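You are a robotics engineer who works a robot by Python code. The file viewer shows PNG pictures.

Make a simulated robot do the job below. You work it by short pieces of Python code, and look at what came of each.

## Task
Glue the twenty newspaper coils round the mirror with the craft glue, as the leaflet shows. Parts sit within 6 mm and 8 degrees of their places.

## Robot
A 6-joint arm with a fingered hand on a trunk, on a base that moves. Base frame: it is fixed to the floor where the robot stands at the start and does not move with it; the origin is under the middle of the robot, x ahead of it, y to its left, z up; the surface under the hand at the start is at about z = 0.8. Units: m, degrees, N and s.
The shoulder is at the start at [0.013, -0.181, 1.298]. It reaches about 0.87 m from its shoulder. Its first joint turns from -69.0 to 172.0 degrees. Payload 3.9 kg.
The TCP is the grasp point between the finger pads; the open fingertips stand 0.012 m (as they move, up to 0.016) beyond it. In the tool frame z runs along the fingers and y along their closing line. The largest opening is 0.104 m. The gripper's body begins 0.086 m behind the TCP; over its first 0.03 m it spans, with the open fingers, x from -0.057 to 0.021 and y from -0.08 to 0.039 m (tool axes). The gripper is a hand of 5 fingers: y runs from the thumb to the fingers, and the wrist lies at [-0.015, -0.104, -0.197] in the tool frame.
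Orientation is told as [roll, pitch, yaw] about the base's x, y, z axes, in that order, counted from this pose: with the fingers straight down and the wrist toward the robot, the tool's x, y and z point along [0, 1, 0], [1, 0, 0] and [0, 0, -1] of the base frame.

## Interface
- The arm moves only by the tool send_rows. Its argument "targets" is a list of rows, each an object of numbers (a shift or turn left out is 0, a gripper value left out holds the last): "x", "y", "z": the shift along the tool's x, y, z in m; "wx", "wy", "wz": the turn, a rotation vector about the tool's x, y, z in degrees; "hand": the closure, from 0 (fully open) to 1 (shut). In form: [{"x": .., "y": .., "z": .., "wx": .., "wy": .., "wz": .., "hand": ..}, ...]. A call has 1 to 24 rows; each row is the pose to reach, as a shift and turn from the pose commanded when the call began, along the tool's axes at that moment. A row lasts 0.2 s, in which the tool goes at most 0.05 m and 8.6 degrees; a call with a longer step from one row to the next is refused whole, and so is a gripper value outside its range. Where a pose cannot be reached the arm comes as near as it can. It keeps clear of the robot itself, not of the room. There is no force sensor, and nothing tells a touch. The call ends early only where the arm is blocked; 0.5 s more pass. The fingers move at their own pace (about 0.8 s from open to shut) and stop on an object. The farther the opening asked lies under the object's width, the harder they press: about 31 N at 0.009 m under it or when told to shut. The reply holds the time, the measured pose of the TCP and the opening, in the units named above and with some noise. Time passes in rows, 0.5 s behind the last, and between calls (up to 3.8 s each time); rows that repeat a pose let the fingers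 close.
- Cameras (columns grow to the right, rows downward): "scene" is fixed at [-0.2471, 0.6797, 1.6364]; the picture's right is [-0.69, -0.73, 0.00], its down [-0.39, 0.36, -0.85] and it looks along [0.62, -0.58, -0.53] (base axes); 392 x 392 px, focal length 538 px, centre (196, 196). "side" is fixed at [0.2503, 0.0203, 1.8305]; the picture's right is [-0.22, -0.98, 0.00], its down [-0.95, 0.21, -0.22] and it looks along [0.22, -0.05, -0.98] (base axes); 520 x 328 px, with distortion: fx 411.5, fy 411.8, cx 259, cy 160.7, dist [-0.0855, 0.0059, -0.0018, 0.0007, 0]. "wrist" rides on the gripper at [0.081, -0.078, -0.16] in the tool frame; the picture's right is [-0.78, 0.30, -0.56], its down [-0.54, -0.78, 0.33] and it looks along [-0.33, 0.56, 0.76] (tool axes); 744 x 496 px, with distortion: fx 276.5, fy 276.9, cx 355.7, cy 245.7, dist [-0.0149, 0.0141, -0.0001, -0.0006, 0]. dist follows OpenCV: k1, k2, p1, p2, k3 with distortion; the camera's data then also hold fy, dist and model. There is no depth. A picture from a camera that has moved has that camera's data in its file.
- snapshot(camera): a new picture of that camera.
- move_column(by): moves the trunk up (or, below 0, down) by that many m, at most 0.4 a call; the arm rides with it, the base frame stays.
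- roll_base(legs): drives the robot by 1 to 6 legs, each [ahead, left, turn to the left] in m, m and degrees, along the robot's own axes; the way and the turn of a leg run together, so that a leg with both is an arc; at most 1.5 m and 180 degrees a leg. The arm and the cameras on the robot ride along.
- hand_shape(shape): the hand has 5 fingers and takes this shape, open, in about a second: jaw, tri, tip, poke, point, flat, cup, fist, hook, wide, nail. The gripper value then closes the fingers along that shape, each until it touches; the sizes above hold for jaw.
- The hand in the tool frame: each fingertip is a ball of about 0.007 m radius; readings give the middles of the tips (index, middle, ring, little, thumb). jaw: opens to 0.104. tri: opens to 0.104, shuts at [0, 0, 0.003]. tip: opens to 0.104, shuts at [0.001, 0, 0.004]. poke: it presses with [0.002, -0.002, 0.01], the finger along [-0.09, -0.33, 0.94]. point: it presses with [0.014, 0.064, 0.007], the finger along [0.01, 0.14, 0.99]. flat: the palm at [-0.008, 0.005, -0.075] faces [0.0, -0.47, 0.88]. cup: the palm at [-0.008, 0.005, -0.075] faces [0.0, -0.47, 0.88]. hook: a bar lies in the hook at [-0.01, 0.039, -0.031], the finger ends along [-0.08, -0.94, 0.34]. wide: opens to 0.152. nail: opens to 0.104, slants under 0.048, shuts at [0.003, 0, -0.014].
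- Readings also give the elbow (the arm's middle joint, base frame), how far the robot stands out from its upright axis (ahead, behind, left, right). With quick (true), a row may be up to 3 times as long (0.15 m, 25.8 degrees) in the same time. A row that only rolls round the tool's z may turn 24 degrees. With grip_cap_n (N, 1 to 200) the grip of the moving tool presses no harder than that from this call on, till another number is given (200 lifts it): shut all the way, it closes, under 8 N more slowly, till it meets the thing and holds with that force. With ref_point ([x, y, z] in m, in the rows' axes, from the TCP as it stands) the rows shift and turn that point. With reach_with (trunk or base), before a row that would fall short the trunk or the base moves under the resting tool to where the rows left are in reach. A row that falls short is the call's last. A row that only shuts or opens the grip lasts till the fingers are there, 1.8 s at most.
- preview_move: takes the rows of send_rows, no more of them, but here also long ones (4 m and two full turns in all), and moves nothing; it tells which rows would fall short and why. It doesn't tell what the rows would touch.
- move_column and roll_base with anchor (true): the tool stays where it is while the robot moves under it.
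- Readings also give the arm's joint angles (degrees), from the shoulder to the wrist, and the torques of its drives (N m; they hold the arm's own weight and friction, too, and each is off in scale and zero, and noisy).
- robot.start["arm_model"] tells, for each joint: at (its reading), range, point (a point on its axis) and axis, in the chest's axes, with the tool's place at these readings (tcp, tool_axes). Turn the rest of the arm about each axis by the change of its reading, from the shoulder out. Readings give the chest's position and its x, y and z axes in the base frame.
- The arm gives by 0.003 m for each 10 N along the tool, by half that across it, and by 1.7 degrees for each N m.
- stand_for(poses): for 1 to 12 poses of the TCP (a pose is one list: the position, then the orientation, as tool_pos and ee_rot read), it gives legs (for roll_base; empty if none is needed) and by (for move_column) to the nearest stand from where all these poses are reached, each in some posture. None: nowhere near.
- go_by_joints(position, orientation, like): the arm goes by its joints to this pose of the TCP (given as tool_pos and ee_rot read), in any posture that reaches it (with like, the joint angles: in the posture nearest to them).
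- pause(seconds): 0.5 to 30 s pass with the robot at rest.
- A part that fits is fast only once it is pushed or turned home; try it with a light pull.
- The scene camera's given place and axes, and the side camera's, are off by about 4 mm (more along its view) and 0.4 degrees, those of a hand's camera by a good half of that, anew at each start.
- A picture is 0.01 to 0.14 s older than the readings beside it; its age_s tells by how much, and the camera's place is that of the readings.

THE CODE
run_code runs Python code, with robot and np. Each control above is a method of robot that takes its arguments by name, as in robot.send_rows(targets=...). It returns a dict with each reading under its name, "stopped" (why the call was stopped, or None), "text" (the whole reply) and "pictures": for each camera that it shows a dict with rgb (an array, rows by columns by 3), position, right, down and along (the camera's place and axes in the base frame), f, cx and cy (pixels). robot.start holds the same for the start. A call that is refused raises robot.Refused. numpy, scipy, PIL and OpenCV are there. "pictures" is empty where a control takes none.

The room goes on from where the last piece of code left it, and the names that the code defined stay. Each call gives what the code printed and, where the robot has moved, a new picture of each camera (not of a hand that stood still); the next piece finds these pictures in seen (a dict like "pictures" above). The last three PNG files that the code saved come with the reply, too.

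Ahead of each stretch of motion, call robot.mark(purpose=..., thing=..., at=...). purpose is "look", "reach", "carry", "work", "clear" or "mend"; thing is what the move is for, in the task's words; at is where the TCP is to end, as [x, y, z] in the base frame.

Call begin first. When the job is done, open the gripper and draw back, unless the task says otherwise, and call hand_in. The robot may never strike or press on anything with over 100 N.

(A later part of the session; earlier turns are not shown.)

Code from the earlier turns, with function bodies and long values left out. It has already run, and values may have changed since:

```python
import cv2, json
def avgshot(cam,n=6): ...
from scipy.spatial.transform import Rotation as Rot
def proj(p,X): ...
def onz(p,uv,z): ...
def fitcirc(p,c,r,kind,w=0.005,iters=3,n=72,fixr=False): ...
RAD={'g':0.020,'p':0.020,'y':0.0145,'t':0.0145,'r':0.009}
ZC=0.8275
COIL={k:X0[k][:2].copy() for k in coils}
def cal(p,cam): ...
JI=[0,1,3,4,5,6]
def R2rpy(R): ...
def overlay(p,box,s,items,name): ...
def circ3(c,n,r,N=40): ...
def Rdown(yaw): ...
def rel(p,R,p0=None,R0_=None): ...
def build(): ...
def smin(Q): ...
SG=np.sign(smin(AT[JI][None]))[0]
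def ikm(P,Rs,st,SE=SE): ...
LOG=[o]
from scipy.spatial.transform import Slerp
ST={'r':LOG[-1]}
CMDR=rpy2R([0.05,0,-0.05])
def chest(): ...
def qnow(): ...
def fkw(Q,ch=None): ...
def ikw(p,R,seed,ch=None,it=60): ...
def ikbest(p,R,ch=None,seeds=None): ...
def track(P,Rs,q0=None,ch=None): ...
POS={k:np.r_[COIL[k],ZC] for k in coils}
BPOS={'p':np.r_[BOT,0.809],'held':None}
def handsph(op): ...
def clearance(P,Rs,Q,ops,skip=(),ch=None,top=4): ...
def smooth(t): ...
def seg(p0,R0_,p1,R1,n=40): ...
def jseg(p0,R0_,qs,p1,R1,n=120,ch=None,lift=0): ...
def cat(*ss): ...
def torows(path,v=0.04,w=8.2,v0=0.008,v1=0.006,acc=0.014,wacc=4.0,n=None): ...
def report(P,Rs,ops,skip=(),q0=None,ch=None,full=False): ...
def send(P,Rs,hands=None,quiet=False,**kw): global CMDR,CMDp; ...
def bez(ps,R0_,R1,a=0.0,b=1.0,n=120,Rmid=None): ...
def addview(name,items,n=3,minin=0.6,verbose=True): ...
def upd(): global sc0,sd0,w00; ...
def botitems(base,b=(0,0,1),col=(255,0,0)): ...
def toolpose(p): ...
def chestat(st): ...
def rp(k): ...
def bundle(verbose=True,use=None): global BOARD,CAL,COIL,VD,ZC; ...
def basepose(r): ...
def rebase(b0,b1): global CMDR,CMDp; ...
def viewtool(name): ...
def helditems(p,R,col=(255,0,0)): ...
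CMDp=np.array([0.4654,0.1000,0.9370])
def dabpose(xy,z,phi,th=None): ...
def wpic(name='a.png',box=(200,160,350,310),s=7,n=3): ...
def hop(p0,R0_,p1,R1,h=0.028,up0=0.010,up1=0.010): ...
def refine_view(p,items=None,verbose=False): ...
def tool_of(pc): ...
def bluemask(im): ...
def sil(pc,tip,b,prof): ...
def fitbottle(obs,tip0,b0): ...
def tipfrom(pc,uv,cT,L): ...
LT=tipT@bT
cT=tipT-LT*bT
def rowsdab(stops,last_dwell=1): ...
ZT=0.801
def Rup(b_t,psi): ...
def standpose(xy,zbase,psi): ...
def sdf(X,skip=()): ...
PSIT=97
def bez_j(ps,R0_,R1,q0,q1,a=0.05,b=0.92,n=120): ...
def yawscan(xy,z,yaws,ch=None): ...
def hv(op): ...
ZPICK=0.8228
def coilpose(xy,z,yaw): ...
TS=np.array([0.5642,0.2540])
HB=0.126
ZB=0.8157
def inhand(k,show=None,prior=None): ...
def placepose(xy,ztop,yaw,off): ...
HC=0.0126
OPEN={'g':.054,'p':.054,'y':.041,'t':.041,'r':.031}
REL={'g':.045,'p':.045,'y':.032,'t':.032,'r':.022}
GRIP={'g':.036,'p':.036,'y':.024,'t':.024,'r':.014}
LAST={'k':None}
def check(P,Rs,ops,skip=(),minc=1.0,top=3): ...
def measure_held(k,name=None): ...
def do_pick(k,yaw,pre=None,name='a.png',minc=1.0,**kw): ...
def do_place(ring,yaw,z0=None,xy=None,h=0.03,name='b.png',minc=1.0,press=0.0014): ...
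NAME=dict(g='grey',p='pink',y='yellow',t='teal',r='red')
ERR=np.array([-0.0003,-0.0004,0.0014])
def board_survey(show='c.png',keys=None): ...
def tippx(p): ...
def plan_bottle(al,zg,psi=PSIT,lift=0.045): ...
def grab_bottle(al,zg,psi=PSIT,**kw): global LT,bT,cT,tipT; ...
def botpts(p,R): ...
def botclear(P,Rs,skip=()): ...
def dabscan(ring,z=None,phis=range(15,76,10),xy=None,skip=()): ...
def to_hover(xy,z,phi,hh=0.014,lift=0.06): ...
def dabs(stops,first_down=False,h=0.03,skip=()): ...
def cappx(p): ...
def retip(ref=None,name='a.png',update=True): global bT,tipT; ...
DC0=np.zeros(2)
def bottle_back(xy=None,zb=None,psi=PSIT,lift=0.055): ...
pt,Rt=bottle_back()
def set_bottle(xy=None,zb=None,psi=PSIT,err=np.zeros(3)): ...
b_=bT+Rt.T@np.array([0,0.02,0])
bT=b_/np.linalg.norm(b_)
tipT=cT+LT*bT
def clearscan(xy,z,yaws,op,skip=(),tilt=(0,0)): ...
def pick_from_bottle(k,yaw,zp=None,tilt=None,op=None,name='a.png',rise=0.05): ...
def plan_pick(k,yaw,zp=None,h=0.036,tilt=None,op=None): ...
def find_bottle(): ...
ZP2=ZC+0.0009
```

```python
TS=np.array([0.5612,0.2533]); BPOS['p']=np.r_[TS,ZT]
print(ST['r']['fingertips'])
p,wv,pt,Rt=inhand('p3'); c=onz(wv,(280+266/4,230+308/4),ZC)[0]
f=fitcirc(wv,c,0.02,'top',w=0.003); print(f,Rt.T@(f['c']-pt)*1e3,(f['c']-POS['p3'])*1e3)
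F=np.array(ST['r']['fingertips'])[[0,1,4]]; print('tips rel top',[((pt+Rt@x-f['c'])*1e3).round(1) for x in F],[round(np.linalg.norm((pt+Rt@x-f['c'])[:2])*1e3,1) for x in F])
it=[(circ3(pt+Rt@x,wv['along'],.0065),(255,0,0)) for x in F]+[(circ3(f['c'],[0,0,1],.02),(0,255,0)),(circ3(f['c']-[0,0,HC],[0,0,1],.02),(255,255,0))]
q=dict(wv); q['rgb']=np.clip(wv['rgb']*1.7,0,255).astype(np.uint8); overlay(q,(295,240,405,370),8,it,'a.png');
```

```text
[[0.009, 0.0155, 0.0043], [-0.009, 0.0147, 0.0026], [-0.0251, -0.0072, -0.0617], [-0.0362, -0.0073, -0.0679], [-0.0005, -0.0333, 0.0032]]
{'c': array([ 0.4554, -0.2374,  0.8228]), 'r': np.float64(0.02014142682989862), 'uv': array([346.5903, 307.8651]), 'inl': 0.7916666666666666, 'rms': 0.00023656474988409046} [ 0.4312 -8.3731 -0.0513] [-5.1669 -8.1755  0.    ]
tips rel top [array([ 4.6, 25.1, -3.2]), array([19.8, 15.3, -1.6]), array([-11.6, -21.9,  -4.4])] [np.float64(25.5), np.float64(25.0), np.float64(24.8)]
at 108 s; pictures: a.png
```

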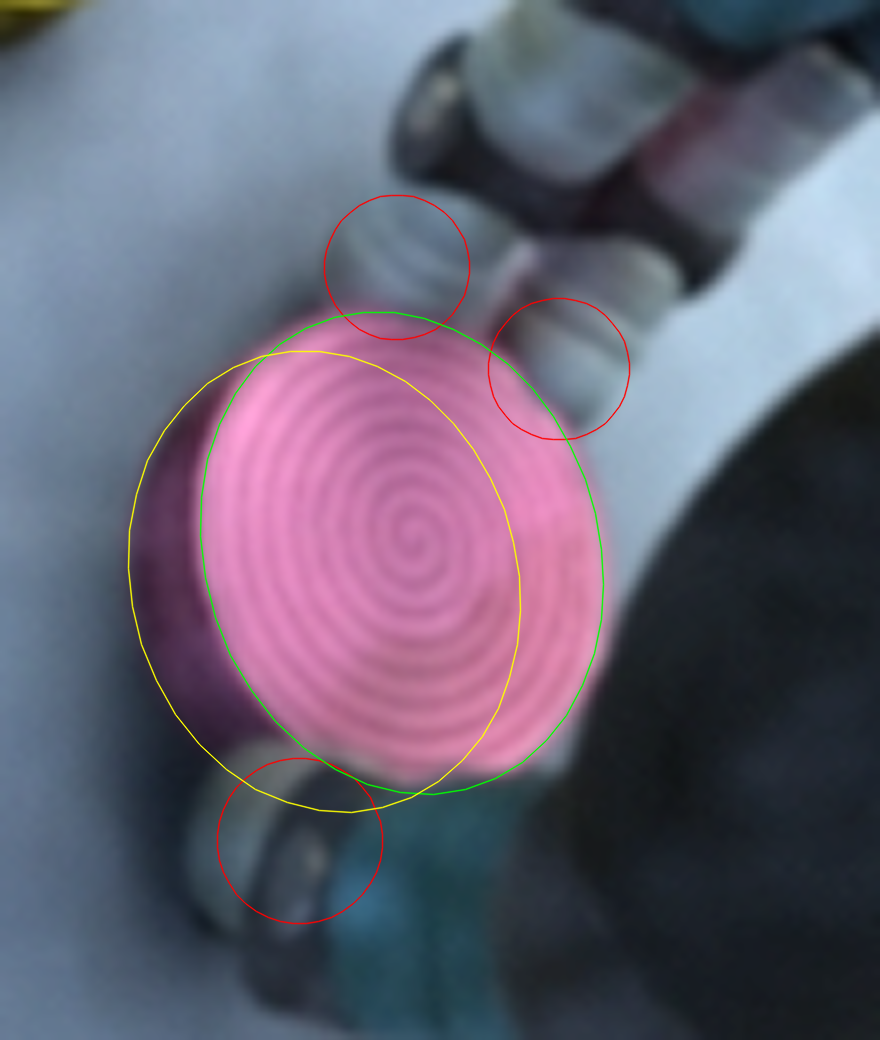

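```python
POS['p3']=f['c'].copy(); err=pt-CMDp
R=Rdown(60)@Rot.from_euler('x',-1.5,degrees=True).as_matrix(); pg=np.r_[POS['p3'][:2],ZC+0.0012]+R[:,1]*0.0012-err*[1,1,0.3]
robot.mark(purpose="mend",thing="pink coil, regrip",at=pg.round(3).tolist())
P=np.array([CMDp,(CMDp+pg)/2+[0,0,.001],pg,pg,pg,pg]); Rs=np.array([CMDR,R,R,R,R,R])
o=send(P,Rs,hands=[hv(.058),hv(.058),hv(.056),hv(.054),1,1],grip_cap_n=8); print(o['fingertips'])
def measure_held(k,name=None):
    p,wv,pt,Rt=inhand(k); F=np.array(ST['r']['fingertips']); r=RAD[k[0]]
    c0=pt+Rt@np.array([0,F[4,1]+r+0.0052,0]); c0[2]=POS[k][2]
    f=fitcirc(wv,c0,r,'top',w=0.004,fixr=True)
    off=Rt.T@(f['c']-pt); print('  track err',((pt-CMDp)*1e3).round(1),'in hand',(off*1e3).round(1),'inl %.2f'%f['inl'],'open',ST['r']['opening'],'tips y',F[[0,1,4],1])
    if name: overlay(wv,(280,230,420,370),4,[(circ3(f['c'],[0,0,1],r),(0,255,0))],name)
    return off,f
off,f=measure_held('p3','a.png'); LAST.update(k='p3',off=off,Rrel=Rdown(60).T@CMDR)
```

```text
t 116.3 pos [0.4566, -0.2341, 0.8244] err [-0.6 -0.5  0.6] [-0.2  0.  -0. ] open 0.0319 q [-22.  74.  76. 123. -48. -80.] chest z 1.2976
[[0.0076, 0.0216, 0.0044], [-0.0093, 0.0224, 0.0039], [-0.0246, -0.0059, -0.0657], [-0.0374, -0.0063, -0.0708], [0.0, -0.0277, 0.0022]]
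  track err [ 0.3 -0.5  0. ] in hand [-0.3 -1.8  1. ] inl 0.82 open 0.0319 tips y [ 0.0216  0.0224 -0.0277]
at 116 s; pictures: scene, wrist, side, a.png
```

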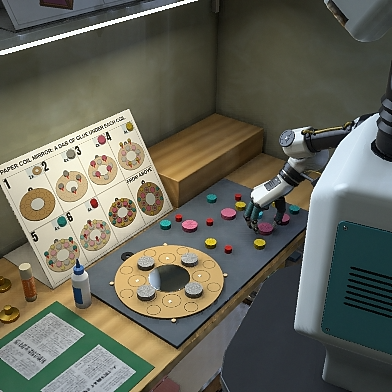

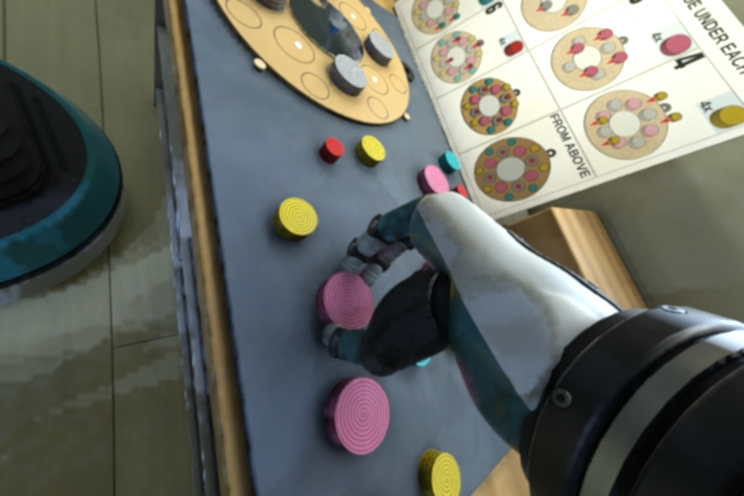

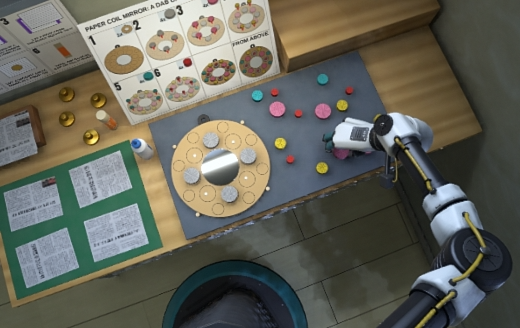

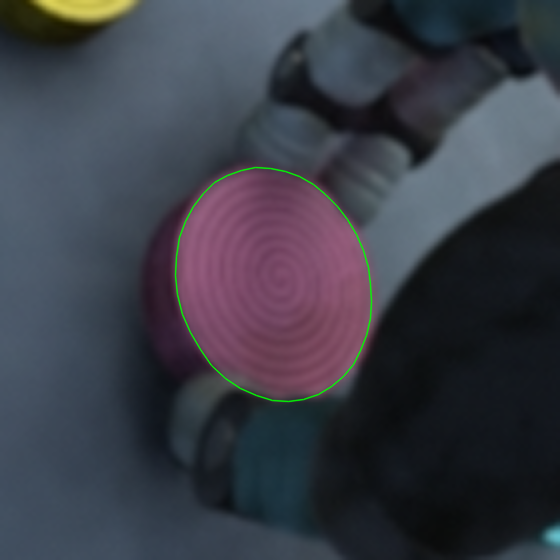

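```python
REL['p']=0.046
do_place('I5',65,press=0.0011); print(ST['r']['fingertips'])
```

```text
place p3 on I5
  rows 12 ik 0.0000 qend [-11.  42. 110.  62. -61. -36.] j1min 42 smin 18 dq 23 [(10.8, 'g4', 'h0', 11), (16.0, 'g2', 'h4', 6), (20.4, 'y4', 'h8', 3)]
Traceback (most recent call last):
  File "code66", line 3, in <module>
    do_place('I5',65,press=0.0011); print(ST['r']['fingertips'])
    ~~~~~~~~^^^^^^^^^^^^^^^^^^^^^^
  File "code52", line 37, in do_place
    check(P,Rs,np.r_[[GRIP[k[0]]]*len(a),[REL[k[0]]]*2],skip=[k,'table','board']+under,minc=minc)
    ~~~~~^^^^^^^^^^^^^^^^^^^^^^^^^^^^^^^^^^^^^^^^^^^^^^^^^^^^^^^^^^^^^^^^^^^^^^^^^^^^^^^^^^^^^^^^
  File "code52", line 16, in check
    assert E.max()<1e-3 and Q[:,1].min()>-4 and sm>8 and dq<22 and cl[0][0]>minc, 'plan not ok'
           ^^^^^^^^^^^^^^^^^^^^^^^^^^^^^^^^^^^^^^^^^^^^^^^^^^^^^^^^^^^^^^^^^^^^^
AssertionError: plan not ok
at 116 s; pictures: none, as the robot has not moved
```

```python
def torows(path,v=0.04,w=8.2,v0=0.008,v1=0.006,acc=0.014,wacc=4.0,n=None,jl=14.0):
    P,Rs=path; dl=np.linalg.norm(np.diff(P,axis=0),axis=1); da=np.degrees(Rot.from_matrix(Rs[1:]@Rs[:-1].transpose(0,2,1)).magnitude())
    sl=np.r_[0,np.cumsum(dl)]; sa=np.r_[0,np.cumsum(da)]; ml=(sl[1:]+sl[:-1])/2; ma=(sa[1:]+sa[:-1])/2
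    vv=np.minimum(v,np.minimum(np.sqrt(v0**2+2*acc*ml),np.sqrt(v1**2+2*acc*(sl[-1]-ml))))
    ww=np.minimum(w,np.sqrt(9+2*wacc*np.minimum(ma,sa[-1]-ma))); dt=np.maximum(np.maximum(dl/vv,da/ww),1e-9)
    if sl[-1]>0.08:
        ii=np.unique(np.r_[np.arange(0,len(P),4),len(P)-1]); Q,_=track(P[ii],Rs[ii]); cq=np.r_[0,np.cumsum(np.abs(np.diff(Q,axis=0)).max(1))]
        dt=np.maximum(dt,np.diff(np.interp(np.arange(len(P)),ii,cq))/jl)
    T=np.r_[0,np.cumsum(dt)]; n=n or int(np.ceil(T[-1])); tt=np.linspace(0,T[-1],n+1)[1:]; tt[-1]=T[-1]
    return np.stack([np.interp(tt,T,P[:,i]) for i in range(3)],1),Slerp(T,Rot.from_matrix(Rs))(tt).as_matrix()
do_place('I5',65,press=0.0011); print(ST['r']['fingertips'])
```

```text
place p3 on I5
  rows 13 ik 0.0000 qend [-11.  42. 110.  62. -61. -36.] j1min 42 smin 18 dq 14 [(10.8, 'g4', 'h0', 12), (16.0, 'g2', 'h4', 7), (20.4, 'y4', 'h8', 3)]
t 119.0 pos [0.4381, 0.0166, 0.8298] err [-0.3  1.3  3. ] [ 0.4 -0.2 -0.1] open 0.0308 q [-12.  42. 111.  62. -60. -35.] chest z 1.2974
  track err [-1.   1.   2.5] off ring [-0.6  0.9] inl 0.61 open 0.0308
[[0.0078, 0.0204, 0.0041], [-0.0081, 0.0208, 0.0046], [-0.0255, -0.0041, -0.0645], [-0.0373, -0.0048, -0.0706], [-0.001, -0.0276, 0.0027]]
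at 119 s; pictures: scene, wrist, side, b.png
```

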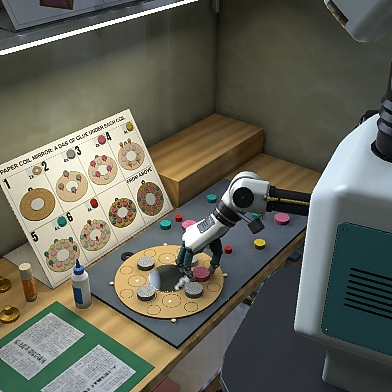

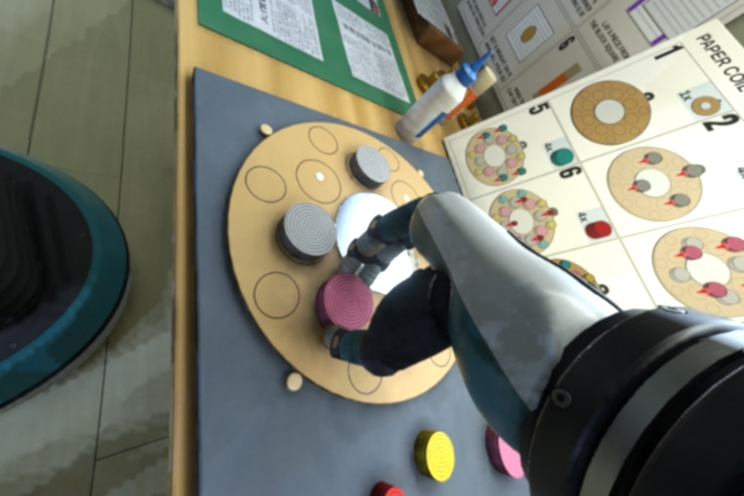

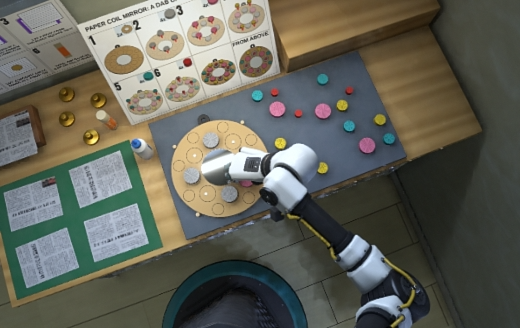

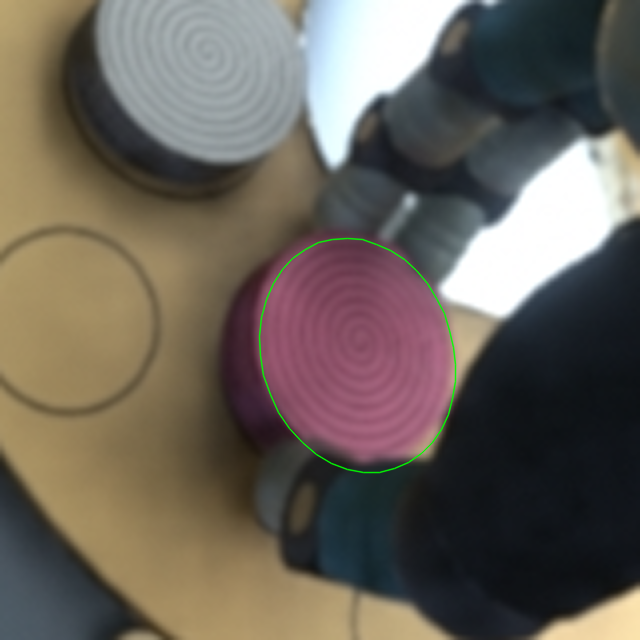

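```python
ERR=np.array([-0.0002,-0.0004,0.0009])
do_pick('p4',-50,zp=ZC+0.0008,tilt=(2,0)); print(board_survey())
```

```text
pick p4
  rows 36 ik 0.0462 qend [-34.  65.  93.  21. -55.  98.] j1min 42 smin -13 dq 37 [(8.0, 't3', 'h5', 34), (10.8, 'g4', 'h0', 0), (14.3, 'y2', 'h1', 34)]
Traceback (most recent call last):
  File "code68", line 3, in <module>
    do_pick('p4',-50,zp=ZC+0.0008,tilt=(2,0)); print(board_survey())
    ~~~~~~~^^^^^^^^^^^^^^^^^^^^^^^^^^^^^^^^^^
  File "code52", line 25, in do_pick
    check(P[:-1],Rs[:-1],ops[:-1],skip=(k,LAST['k'],'table','board'),minc=minc)
    ~~~~~^^^^^^^^^^^^^^^^^^^^^^^^^^^^^^^^^^^^^^^^^^^^^^^^^^^^^^^^^^^^^^^^^^^^^^
  File "code52", line 16, in check
    assert E.max()<1e-3 and Q[:,1].min()>-4 and sm>8 and dq<22 and cl[0][0]>minc, 'plan not ok'
           ^^^^^^^^^^^^^^^^^^^^^^^^^^^^^^^^^^^^^^^^^^^^^^^^^^^^^^^^^^^^^^^^^^^^^
AssertionError: plan not ok
at 119 s; pictures: none, as the robot has not moved
```

```python
def hopv(p0,R0_,p1,R1,h,up0,up1,ta_,tb_,bul):
    a=np.array(p0)+[0,0,up0]; b=np.array(p1)+[0,0,up1]; top=max(p0[2],p1[2])+h
    ta=a[2]+(top-a[2])*4/3; tb=b[2]+(top-b[2])*4/3
    P,Rs=bez([a,[a[0],a[1],ta],[b[0],b[1],tb],b],R0_,R1,ta_,tb_)
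    s=np.r_[0,np.cumsum(np.linalg.norm(np.diff(P[:,:2],axis=0),axis=1))]; s/=max(s[-1],1e-9)
    P=P+np.outer(np.sin(np.pi*s),[bul*.93,bul*.36,0])
    return cat(seg(p0,R0_,a,R0_,10),(P,Rs),seg(b,R1,p1,R1,10))
def hop(p0,R0_,p1,R1,h=0.028,up0=0.010,up1=0.010):
    if BPOS['held'] is not None: return hopv(p0,R0_,p1,R1,h,up0,up1,0.03,0.95,0)
    best=None
    for ta_,tb_,bul in ((.03,.95,0),(.03,.95,.04),(.03,.7,0),(.3,.95,0),(.03,.7,.04),(.3,.95,.04),(.03,.95,.08),(.03,.55,.03),(.45,.97,.03)):
        path=hopv(p0,R0_,p1,R1,h,up0,up1,ta_,tb_,bul); ii=np.r_[np.arange(0,140,5),139]; Q,E=track(path[0][ii],path[1][ii]); sm=(smin(Q)*SG*1000).min()
        if E.max()>1e-3 or Q[:,1].min()<-3.5: continue
        sc_=min(sm,32)-bul*60-(0 if (ta_,tb_)==(.03,.95) else 4)
        if best is None or sc_>best[0]: best=(sc_,path,(ta_,tb_,bul))
        if sm>=32: break
    print('  hop',best[2]); return best[1]
do_pick('p4',-50,zp=ZC+0.0008,tilt=(2,0)); print(board_survey())
```

```text
hop (0.03, 0.95, 0.08)
pick p4
  rows 20 ik 0.0000 qend [-34.  65.  93.  21. -55.  98.] j1min 42 smin 14 dq 12 [(8.0, 't3', 'h5', 18), (10.8, 'g4', 'h0', 0), (14.3, 'g2', 'h4', 3)]
t 123.9 pos [0.4668, -0.2841, 0.8466] err [ 9.5 20.7 23.9] [-0.1  0.   2.6] open 0.0535 q [-48.  82.  99.  24. -50. 116.] chest z 1.2969
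STOP None time_s: 123.9
tool_pos: [0.4668, -0.2841, 0.8466]
ee_rot: [-0.1, 1.9, -47.4]
opening: 0.0535
shape: tri
fingertips: [[0.0091, 0.0339, 0.0044], [-0.0094, 0.0341, 0.0051], [-0.0251, -0.0074, -0.0549], [-0.0356, -0.0078, -0.0624], [0.0001, -0.0352, 0.0029]]
joint angles: [-48.0, 82.0, 0.0, 99.2, 23.5, -49.8, 116.4]
joint torques: [5.9, 15.95, -0.15, 0.1, -0.86, -0.19, -0.03]
elbow: [0.1541, -0.2957, 1.2452]
out of reach, approached as far as the arm can: row 17 (row 17: the arm can't take that pose from this posture; short by 0.011 m and 2.0 degrees)
joints allow a turn about the tool's z of: [30.0, 0.0]
trunk travel left (down, up): [-0.4, 0.057]
robot x, y, heading: [-0.0264, 0.1847, 21.2]
stands out: [0.331, 0.304, 0.294, 0.682]
chest position: [-0.0502, 0.1662, 1.2969]
chest axes: [[0.9324, 0.3612, -0.0093], [-0.3612, 0.9325, 0.0043], [0.0102, -0.0007, 0.9999]]
Traceback (most recent call last):
  File "code69", line 19, in <module>
    do_pick('p4',-50,zp=ZC+0.0008,tilt=(2,0)); print(board_survey())
    ~~~~~~~^^^^^^^^^^^^^^^^^^^^^^^^^^^^^^^^^^
  File "code52", line 28, in do_pick
    send(P,Rs,hands=H,grip_cap_n=8)
    ~~~~^^^^^^^^^^^^^^^^^^^^^^^^^^^
  File "code20", line 113, in send
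    print('STOP',o['stopped'],o['text']); raise RuntimeError('stopped')
                                          ^^^^^^^^^^^^^^^^^^^^^^^^^^^^^
RuntimeError: stopped
at 124 s; pictures: scene, wrist, side
```

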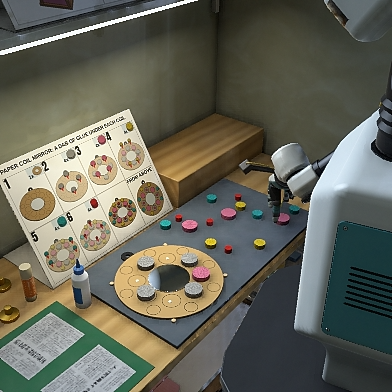

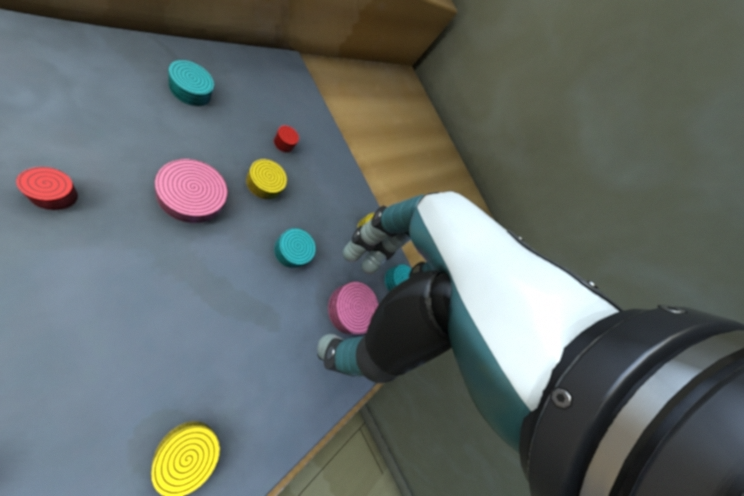

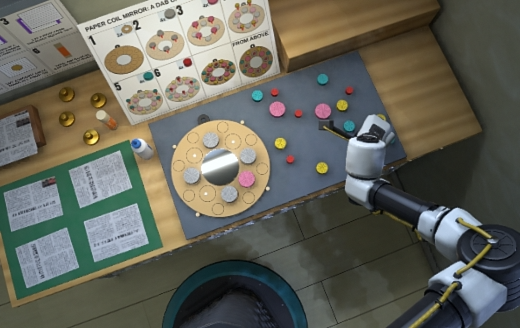

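```python
p,_=avgshot('wrist',3); wv,n=refine_view(p,verbose=True); pt,Rt=tool_of(wv); print(pt,R2rpy(Rt)); print('smin',smin(qnow()[None])*SG*1000, fkw(qnow())[0])
CMDp=pt-np.array([0,0,0.0005]); CMDR=Rt.copy()
for yaw in (-50,-60,-70):
    R=Rdown(yaw)@Rot.from_euler('x',2,degrees=True).as_matrix(); pg=np.r_[POS['p4'][:2],ZC+0.0008]+R[:,1]*0.0012
    a,b=torows(bez([CMDp,[pg[0],pg[1],CMDp[2]-.002],pg+[0,0,.02],pg],CMDR,R,0,0.6),v=0.014,v0=0.006,v1=0.004,acc=0.006); print(yaw); report(a,b,0.054,skip=('p4','table'))
print(board_survey())
```

```text
refine n 7 [ 0.06 -0.4   1.93  0.02  0.03  0.02] res 0.37
[ 0.4669 -0.2853  0.8465] [ -0.1209   1.7908 -47.545 ]
smin [-3.8971] [[ 0.466  -0.2823  0.8498]]
-50
rows 4 ikerr 0.0023 qend [-35.  66.  93.  21. -54. 100.] j1min 66 margin 16 smin -7 dq [10. 11.  2.  2.  5. 12.]
  clear [(7.9, 't3', 'h5', 3), (14.7, 'y2', 'h1', 3), (27.7, 't4', 'h0', 0), (72.3, 'y1', 'h0', 0)]
-60
rows 5 ikerr 0.0299 qend [-66. 101.  94.  28. -41. 148.] j1min 89 margin 0 smin -49 dq [ 7.  7.  2.  3.  4. 11.]
  clear [(3.9, 't3', 'h5', 4), (15.4, 'y2', 'h1', 4), (28.1, 't4', 'h0', 0), (70.5, 'y4', 'h8', 0)]
-70
rows 6 ikerr 0.0453 qend [-66. 106.  95.  38. -43. 154.] j1min 91 margin 0 smin -61 dq [ 8.  9.  1.  5.  4. 13.]
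  clear [(2.6, 't3', 'h5', 5), (18.6, 'y2', 'h1', 5), (26.3, 't4', 'h0', 0), (68.6, 'y4', 'h8', 0)]
{'g3': ('I0', [-0.5, -1.2], 0.57), 'g4': ('I4', [0.1, 2.0], 0.79), 'g2': ('I6', [1.4, -1.2], 0.69), 'g1': ('I2', [3.0, 1.1], 0.6), 'p3': ('I5', [-1.3, 0.1], 0.51)}
at 124 s; pictures: c.png
```

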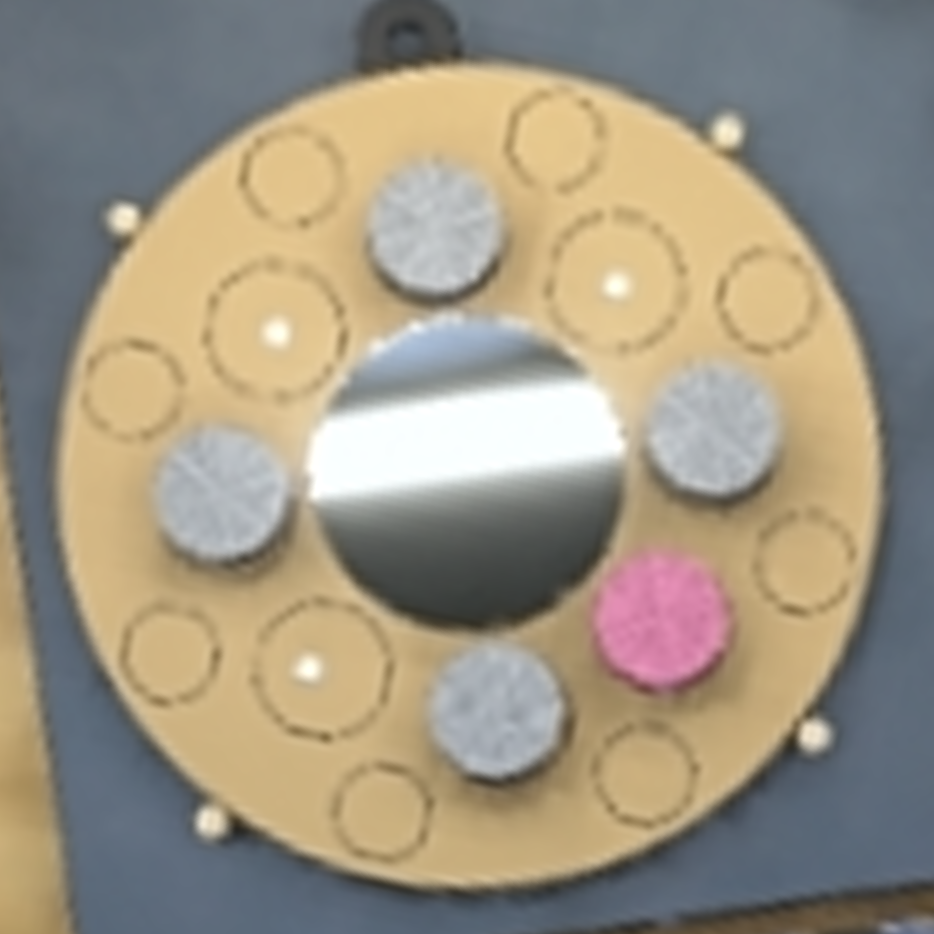

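```python
R=Rdown(-50)@Rot.from_euler('x',2,degrees=True).as_matrix(); pg=np.r_[POS['p4'][:2],ZC+0.0008]+R[:,1]*0.0012
bias=pt-fkw(qnow())[0][0]; print('fk bias',bias)
for dz in (0.02,0.014,0.0):
    for seed in ([-34,65,93,21,-55,98],[-60,95,95,25,-45,130]):
        q,e=ikw(pg+[0,0,dz]-bias,R,seed); print(dz,q.round(1),round(e,4),smin(q[None])*SG*1000)
qh,e=ikw(pg+[0,0,.016]-bias,R,[-34,65,93,21,-55,98]); Q=qnow()+(qh-qnow())*np.linspace(0,1,6)[:,None]; P_,R_,_,_=fkw(Q); print(P_+bias); print(clearance(P_+bias,R_,Q,.054))
a,b=torows(bez([CMDp,[pg[0],pg[1],CMDp[2]-.006],pg+[0,0,.018],pg],CMDR,R,0,0.6),v=0.012,v0=0.006,v1=0.004,acc=0.006); print(a)
print(robot.preview_move(targets=[rel(p,R) for p,R in zip(a,b)])['text'])
```

```text
fk bias [ 0.001  -0.003  -0.0034]
0.02 [-61.1  93.6  97.9  25.5 -41.  131.9] 0.0331 [-30.9381]
0.02 [-61.1  93.5  97.9  25.5 -41.  131.8] 0.0331 [-30.9201]
0.014 [-45.1  77.2  97.   24.1 -50.4 112.1] 0.0062 [8.9032]
0.014 [-44.2  76.2  97.   24.1 -51.  111. ] 0.0068 [11.3487]
0.0 [-36.5  67.6  94.3  21.3 -54.2 102.1] 0.0 [32.4264]
0.0 [-64.6  94.3  94.1  20.3 -38.7 138.3] 0.0 [-32.3266]
[[ 0.4669 -0.2853  0.8465]
 [ 0.4646 -0.2873  0.8436]
 [ 0.4622 -0.2888  0.8404]
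 [ 0.4597 -0.2896  0.8368]
 [ 0.457  -0.2899  0.833 ]
 [ 0.4542 -0.2896  0.8288]]
[(-6.6, 'p4', 'h4', 5), (3.9, 'table', 'h0', 5), (20.7, 't3', 'h5', 5), (20.8, 't4', 'h0', 0)]
[[ 0.4633 -0.2926  0.8438]
 [ 0.4584 -0.3021  0.84  ]
 [ 0.4568 -0.3054  0.8301]
 [ 0.4568 -0.3055  0.8236]]
would fall short: row 1, 2 (row 1: the arm can't take that pose from this posture; short by 0.005 m and 1.0 degrees; another posture of the arm reaches the last pose; with reach_with the robot looks for a place from which the rows are in reach)
fingertips at the last pose, as now bent (base frame): [[0.486, -0.325, 0.819], [0.472, -0.337, 0.819], [0.435, -0.317, 0.88], [0.426, -0.324, 0.887], [0.435, -0.278, 0.823]]
at 124 s; pictures: scene, wrist, side
```

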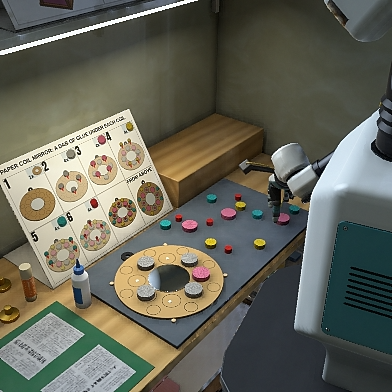

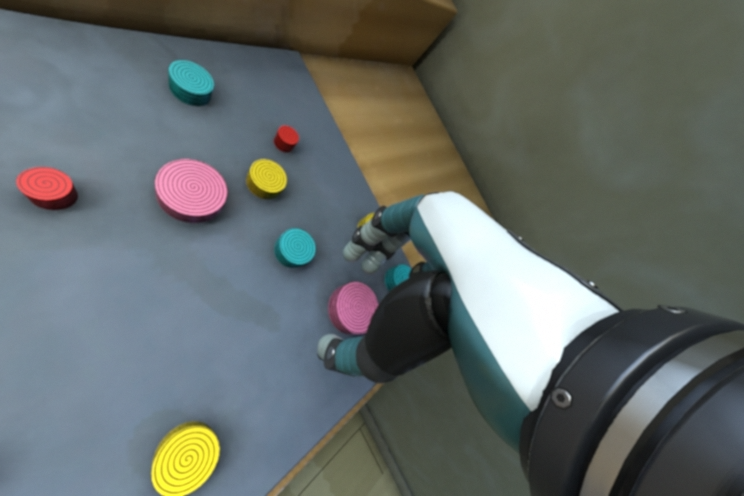

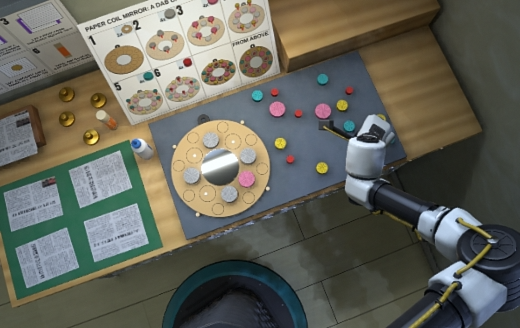

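```python
BIAS=np.array([0.001,-0.0025,-0.003])
def chz(dz): cp,cR=chest(); return cp+[0,0,dz]+BIAS,cR
def scan2(xy,z,yaws,dz,hs=(0,0.03)):
    return ' '.join('%d:%d'%(y,min(ikbest(np.r_[xy,z+h],Rdown(y),chz(dz))[1] for h in hs)) for y in yaws)
for dz in (0,0.03,0.05):
    print('DZ',dz)
    for k in ('p4','t3','y2','y4','t2'): print(' ',k,scan2(COIL[k],.823,range(-70,61,20),dz))
    for k,ys in (('O0',(100,108,116)),('I3',(103,)),('I1',(90,)),('O1',(-2,75)),('O2',(43,120))): print(' ',k,scan2(rp(k),.829,ys,dz))
```

```text
DZ 0
  p4 -70:30 -50:-99 -30:-99 -10:-99 10:-99 30:-99 50:23
  t3 -70:18 -50:-99 -30:-99 -10:-99 10:-99 30:21 50:10
  y2 -70:55 -50:44 -30:27 -10:17 10:31 30:22 50:-99
  y4 -70:50 -50:42 -30:-99 -10:-99 10:-99 30:-99 50:-99
  t2 -70:-99 -50:47 -30:57 -10:48 10:24 30:-99 50:-99
  O0 100:54 108:41 116:22
  I3 103:42
  I1 90:56
  O1 -2:-29 75:34
  O2 43:0 120:2
DZ 0.03
  p4 -70:53 -50:35 -30:-99 -10:-99 10:-99 30:19 50:34
  t3 -70:48 -50:30 -30:6 -10:4 10:15 30:31 50:-99
  y2 -70:63 -50:59 -30:45 -10:31 10:34 30:-99 50:-99
  y4 -70:63 -50:60 -30:45 -10:14 10:-99 30:-99 50:9
  t2 -70:-99 -50:23 -30:41 -10:32 10:-99 30:-99 50:-99
  O0 100:40 108:19 116:-99
  I3 103:50
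  I1 90:53
  O1 -2:-26 75:32
  O2 43:1 120:13
DZ 0.05
  p4 -70:64 -50:54 -30:36 -10:18 10:10 30:30 50:34
  t3 -70:59 -50:49 -30:31 -10:17 10:23 30:24 50:-99
  y2 -70:65 -50:64 -30:49 -10:34 10:30 30:-99 50:-99
  y4 -70:73 -50:71 -30:61 -10:41 10:20 30:13 50:19
  t2 -70:-99 -50:-99 -30:19 -10:3 10:-99 30:-99 50:-99
  O0 100:26 108:-99 116:-99
  I3 103:55
  I1 90:51
  O1 -2:-25 75:31
  O2 43:1 120:21
at 124 s; pictures: none, as the robot has not moved
```

```python
YAW=-53; R=Rdown(YAW)@Rot.from_euler('x',2,degrees=True).as_matrix(); pg=np.r_[POS['p4'][:2],ZC+0.0008]+R[:,1]*0.0012; ph=pg+[0,0,0.024]
ch=chz(0.03); qh,e=ikw(ph,R,[-30,62,93,18,-58,100],ch); print(qh,e,smin(qh[None])*SG*1000)
Q=qnow()+(qh-qnow())*np.linspace(0,1,8)[:,None]; P_,R_,_,_=fkw(Q,ch); print(P_); c=clearance(P_,R_,Q,.054,ch=ch); print(c); assert c[0][0]>8 and e<1e-4
robot.mark(purpose="mend",thing="pink coil, get it in reach",at=ph.round(3).tolist())
o=robot.move_column(by=0.03); ST['r']=o; LOG.append(o); print(o['time_s'],o['tool_pos'],o['chest position'],o['chest axes'],qnow(),o['trunk travel left (down, up)'])
cp,cR=chest(); qh,e=ikw(ph,R,qh,(cp+BIAS,cR)); q7=np.zeros(7); q7[JI]=qh
o=robot.go_by_joints(position=ph.tolist(),orientation=R2rpy(R).tolist(),like=q7.tolist()); ST['r']=o; LOG.append(o); print(o['time_s'],o['stopped'],o['tool_pos'],o['ee_rot'],qnow(),smin(qnow()[None])*SG*1000)
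p,_=avgshot('wrist',3); wv,n=refine_view(p,verbose=True); pt,Rt=tool_of(wv); print((pt-ph)*1e3,np.degrees(Rot.from_matrix(Rt@R.T).as_rotvec()))
```

```text
[-31.8108  63.1238  92.8997  20.1758 -58.0166  99.4803] 1.702795853227354e-16 [42.6209]
[[ 0.467  -0.2848  0.8768]
 [ 0.4668 -0.292   0.8759]
 [ 0.466  -0.298   0.8737]
 [ 0.4647 -0.3026  0.8705]
 [ 0.463  -0.3057  0.8662]
 [ 0.461  -0.3073  0.8609]
 [ 0.4589 -0.3073  0.8546]
 [ 0.4567 -0.3055  0.8476]]
[(15.2, 't3', 'h4', 7), (16.3, 'p4', 'h0', 7), (23.9, 'table', 'h0', 7), (26.4, 'y2', 'h0', 7)]
125.0 [0.4658, -0.2841, 0.8769] [-0.0523, 0.1644, 1.3273] [[0.9325, 0.3612, -0.0021], [-0.3611, 0.9325, 0.0045], [0.0035, -0.0034, 1.0]] [-41.3  75.   98.8  23.3 -53.8 107.6] [-0.43, 0.027]
126.2 None [0.4571, -0.3053, 0.8474] [0.1, 2.0, -52.8] [-31.9  62.8  92.8  20.  -57.9  99.1] [43.4153]
refine n 7 [-0.88  0.67 -0.12  0.01 -0.02 -0.03] res 0.7
[-0.8273  0.1815  0.6272] [0.1135 0.0057 0.1726]
at 126 s; pictures: scene, wrist, side
```

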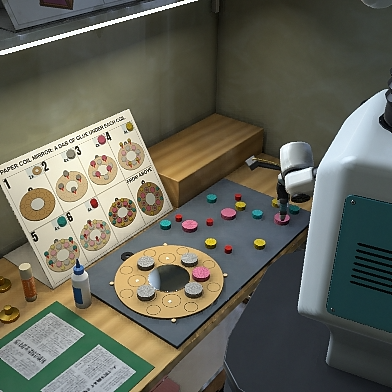

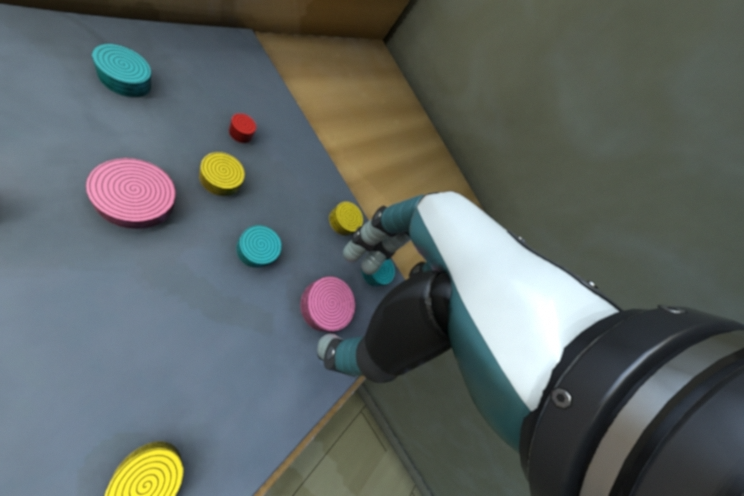

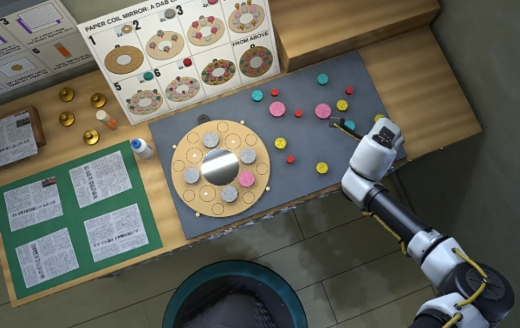

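```python
CMDp=ph.copy(); CMDR=R.copy()
def chest():
    r=ST['r']; R=np.array(r['chest axes']).T; u,s,vt=np.linalg.svd(R); return np.array(r['chest position'])+BIAS,u@vt
def check(P,Rs,ops,skip=(),minc=1.0,top=3):
    Q,E=track(P,Rs); dq=np.abs(np.diff(np.r_[[qnow()],Q],axis=0)).max(); cl=clearance(P,Rs,Q,ops,skip,top=top); sm=(smin(Q)*SG*1000).min()
    print('  rows',len(P),'ik %.4f'%E.max(),'qend',Q[-1].round(0),'j1min %.0f smin %.0f dq %.0f'%(Q[:,1].min(),sm,dq),cl)
    assert E.max()<1e-3 and Q[:,1].min()>-3 and sm>22 and dq<22 and cl[0][0]>minc, 'plan not ok'
err=(pt-CMDp)*0.7+[0,0,0.0002]; pg2=pg-err
robot.mark(purpose="reach",thing="pink coil",at=pg.round(3).tolist())
a,b=torows(seg(CMDp,CMDR,pg2,R),v=0.012,v0=0.006,v1=0.003,acc=0.005)
o=send(np.r_[a,[pg2]*2],np.r_[b,[R]*2],hands=[hv(.053)]*len(a)+[1.0]*2,grip_cap_n=8)
off,f=measure_held('p4','a.png'); LAST.update(k='p4',off=off,Rrel=Rdown(YAW).T@CMDR)
assert abs(off[1])<0.003 and f['inl']>0.6
do_place('I7',3,press=0.0012); print(ST['r']['fingertips'])
```

```text
t 128.8 pos [0.4569, -0.3047, 0.8224] err [-0.4  1.  -0.5] [ 0.3 -0.2  0.2] open 0.0327 q [-25.  55.  88.  16. -58.  92.] chest z 1.327
  track err [-0.9  0.2  0.5] in hand [ 0.1 -0.7  0.6] inl 0.92 open 0.0327 tips y [ 0.0228  0.023  -0.0263]
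  hop (0.03, 0.95, 0)
place p4 on I7
  rows 14 ik 0.0000 qend [  7.  14.  90.   2. -64.  20.] j1min 14 smin 50 dq 11 [(6.9, 'g2', 'h8', 12), (13.5, 't3', 'h4', 0), (16.2, 't4', 'h0', 2)]
t 131.7 pos [0.5417, 0.0296, 0.8297] err [-0.3  1.4  2.9] [ 0.2 -0.2  0.2] open 0.0332 q [  6.  14.  91.   2. -63.  20.] chest z 1.3271
  track err [-0.6  1.6  2.3] off ring [-0.2  2.2] inl 0.68 open 0.0332
[[0.0089, 0.0223, 0.0045], [-0.0088, 0.022, 0.0031], [-0.0257, -0.005, -0.0651], [-0.0378, -0.0063, -0.0693], [0.0, -0.0263, 0.0035]]
at 132 s; pictures: scene, wrist, side, a.png, b.png
```

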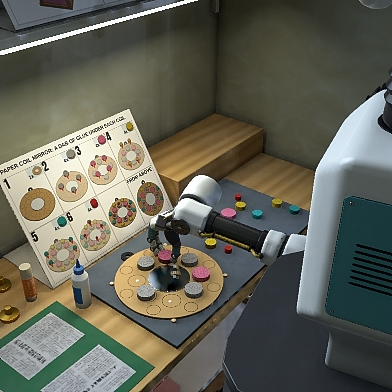

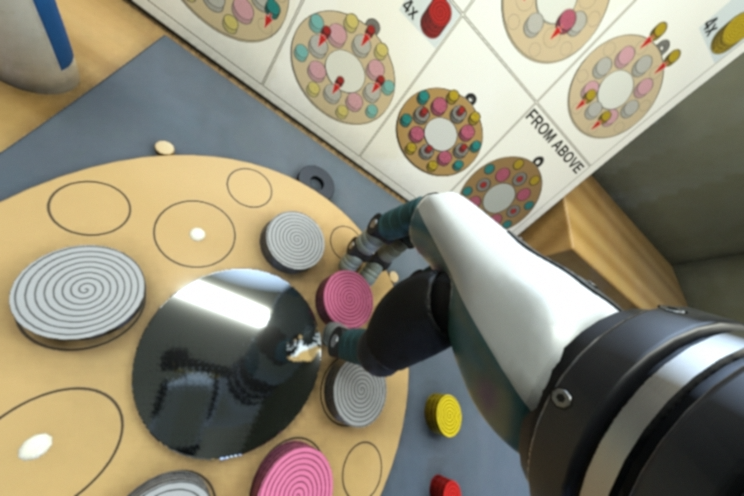

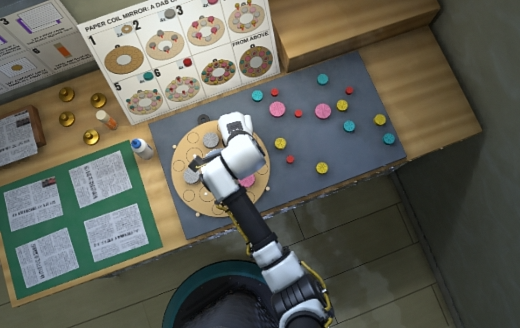

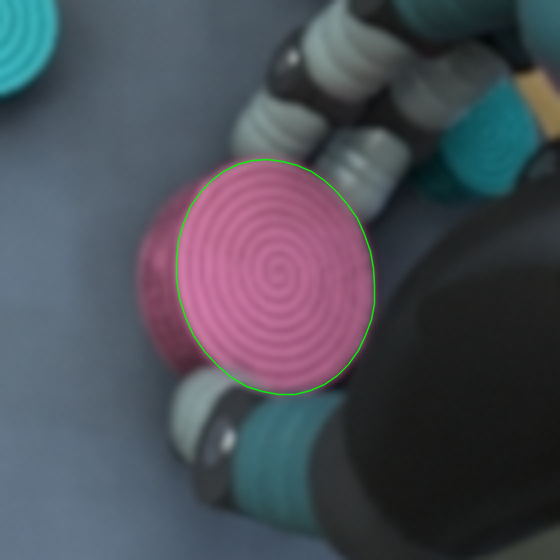

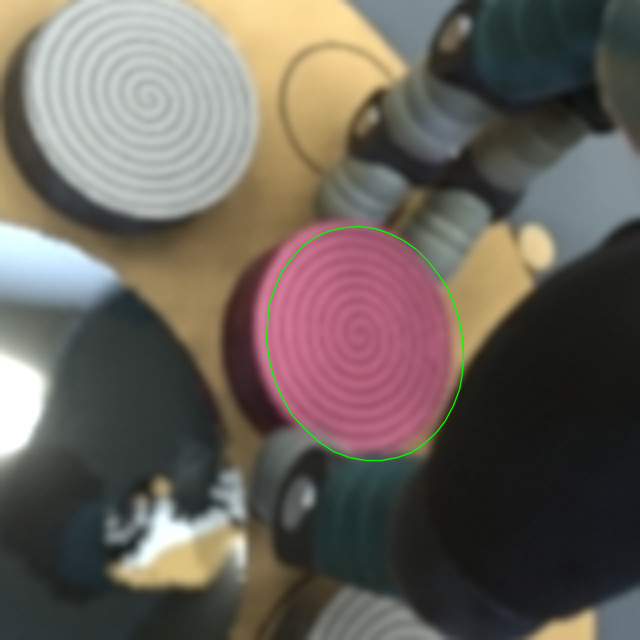

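```python
EPICK=np.array([0.0,-0.0004,0.0008]); EPLACE=np.array([-0.0001,0.0005,0.0009])
def cycle(k,yaw,ring,yaw2,zp=None,tilt=None,press=0.0012,op=None,minc=1.0,**kw):
    global ERR
    ERR=EPICK; do_pick(k,yaw,zp=zp,tilt=tilt,op=op,minc=minc)
    assert abs(LAST['off'][1])<0.0035 and -0.001<LAST['off'][2]<0.0026
    ERR=EPLACE; do_place(ring,yaw2,press=press,minc=minc,**kw); ERR=EPICK
cycle('p2',20,'I3',104,zp=ZC+0.0008,tilt=(2,0))
```

```text
hop (0.03, 0.95, 0)
pick p2
  rows 11 ik 0.0000 qend [  6.  48.  66.  62. -47. -23.] j1min 14 smin 54 dq 12 [(6.9, 'g2', 'h8', 0), (19.8, 'g3', 'h0', 0), (21.9, 'r3', 'h0', 6)]
t 136.5 pos [0.5693, -0.2146, 0.8224] err [-0.9  1.3 -0.4] [ 0.1 -0.1 -0. ] open 0.0347 q [  5.  48.  67.  62. -46. -22.] chest z 1.3278
  track err [0.7 0.1 0. ] in hand [-0.7 -0.2 -0. ] inl 0.97 open 0.0347 tips y [ 0.0229  0.0242 -0.0248]
  hop (0.03, 0.95, 0)
place p2 on I3
  rows 17 ik 0.0000 qend [  8.  15.  96.  50. -97. -75.] j1min 15 smin 55 dq 7 [(3.8, 'g4', 'h8', 15), (12.9, 'r3', 'h0', 2), (13.4, 'g2', 'h4', 8)]
t 140.0 pos [0.422, 0.1167, 0.828] err [0.2 1.  1.8] [ 0.  -0.2  0.1] open 0.0339 q [  8.  15.  97.  50. -97. -74.] chest z 1.3273
  track err [-0.2  1.1  2.7] off ring [-0.1  0.9] inl 0.72 open 0.0339
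at 140 s; pictures: scene, wrist, side, a.png, b.png
```

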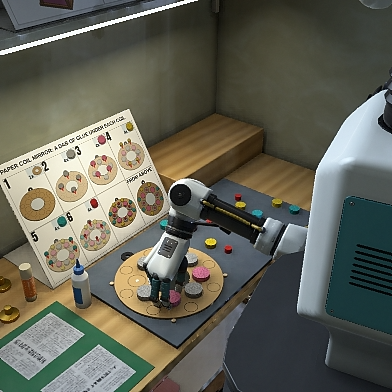

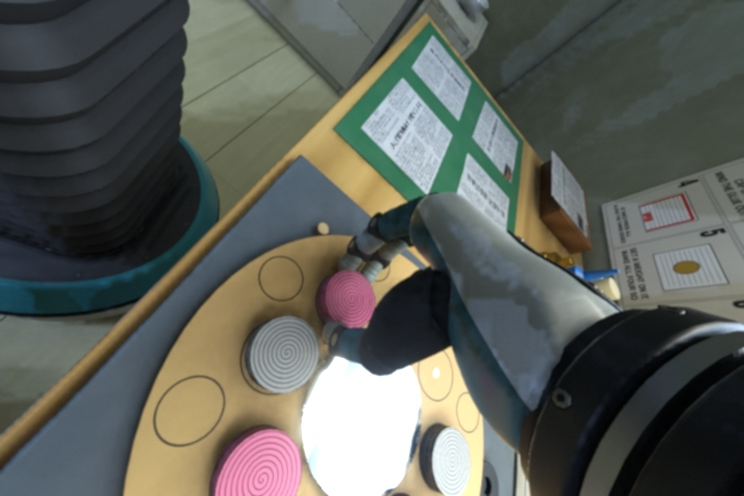

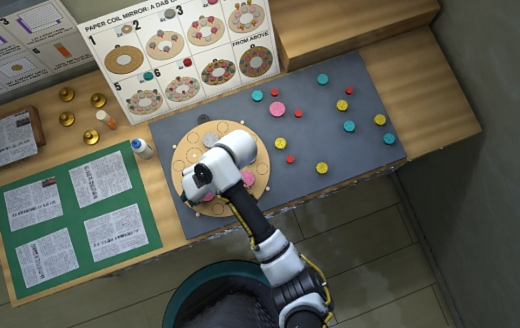

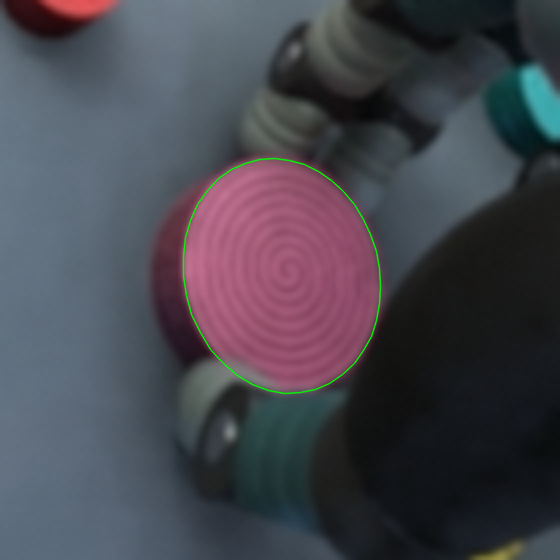

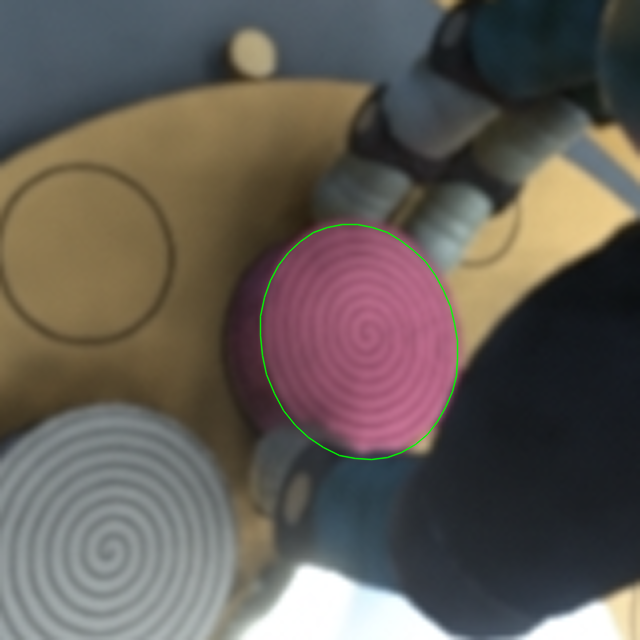

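```python
print(clearscan(COIL['p1'],.8235,range(25,66,5),.052,['p1'],(2,0))); print(scan2(COIL['p1'],.823,range(25,66,5),0))
cycle('p1',42,'I1',92,zp=ZC+0.0012,tilt=(2,0),op=0.052)
```

```text
25:-0 30:2 35:4 40:5 45:5 50:4 55:4 60:4 65:5
25:69 30:67 35:65 40:62 45:58 50:53 55:47 60:39 65:30
  hop (0.03, 0.95, 0)
pick p1
  rows 13 ik 0.0000 qend [ 20.  37.  62.  58. -60. -44.] j1min 15 smin 60 dq 7 [(3.8, 'g4', 'h8', 0), (4.9, 't1', 'h5', 11), (9.6, 'r1', 'h4', 11)]
t 145.4 pos [0.6, -0.1012, 0.8248] err [-0.5 -0.   1.6] [ 0.2 -0.1  0.2] open 0.0334 q [ 19.  37.  64.  58. -60. -43.] chest z 1.3277
  track err [-1.  -0.1  1.7] in hand [-2.6 -0.9  2.1] inl 0.76 open 0.0334 tips y [ 0.0227  0.0231 -0.0261]
  hop (0.03, 0.95, 0)
place p1 on I1
  rows 13 ik 0.0000 qend [ 25.  14.  74.  46. -89. -72.] j1min 14 smin 63 dq 5 [(8.3, 'g3', 'h8', 12), (11.0, 'r1', 'h4', 0), (15.0, 'g1', 'h0', 9)]
t 148.1 pos [0.5232, 0.1329, 0.8297] err [0.1 1.4 1.5] [ 0.1  0.  -0.1] open 0.0326 q [ 25.  14.  74.  46. -88. -72.] chest z 1.3272
  track err [0.3 1.5 2. ] off ring [-0.   1.5] inl 0.65 open 0.0326
at 148 s; pictures: scene, wrist, side, a.png, b.png
```

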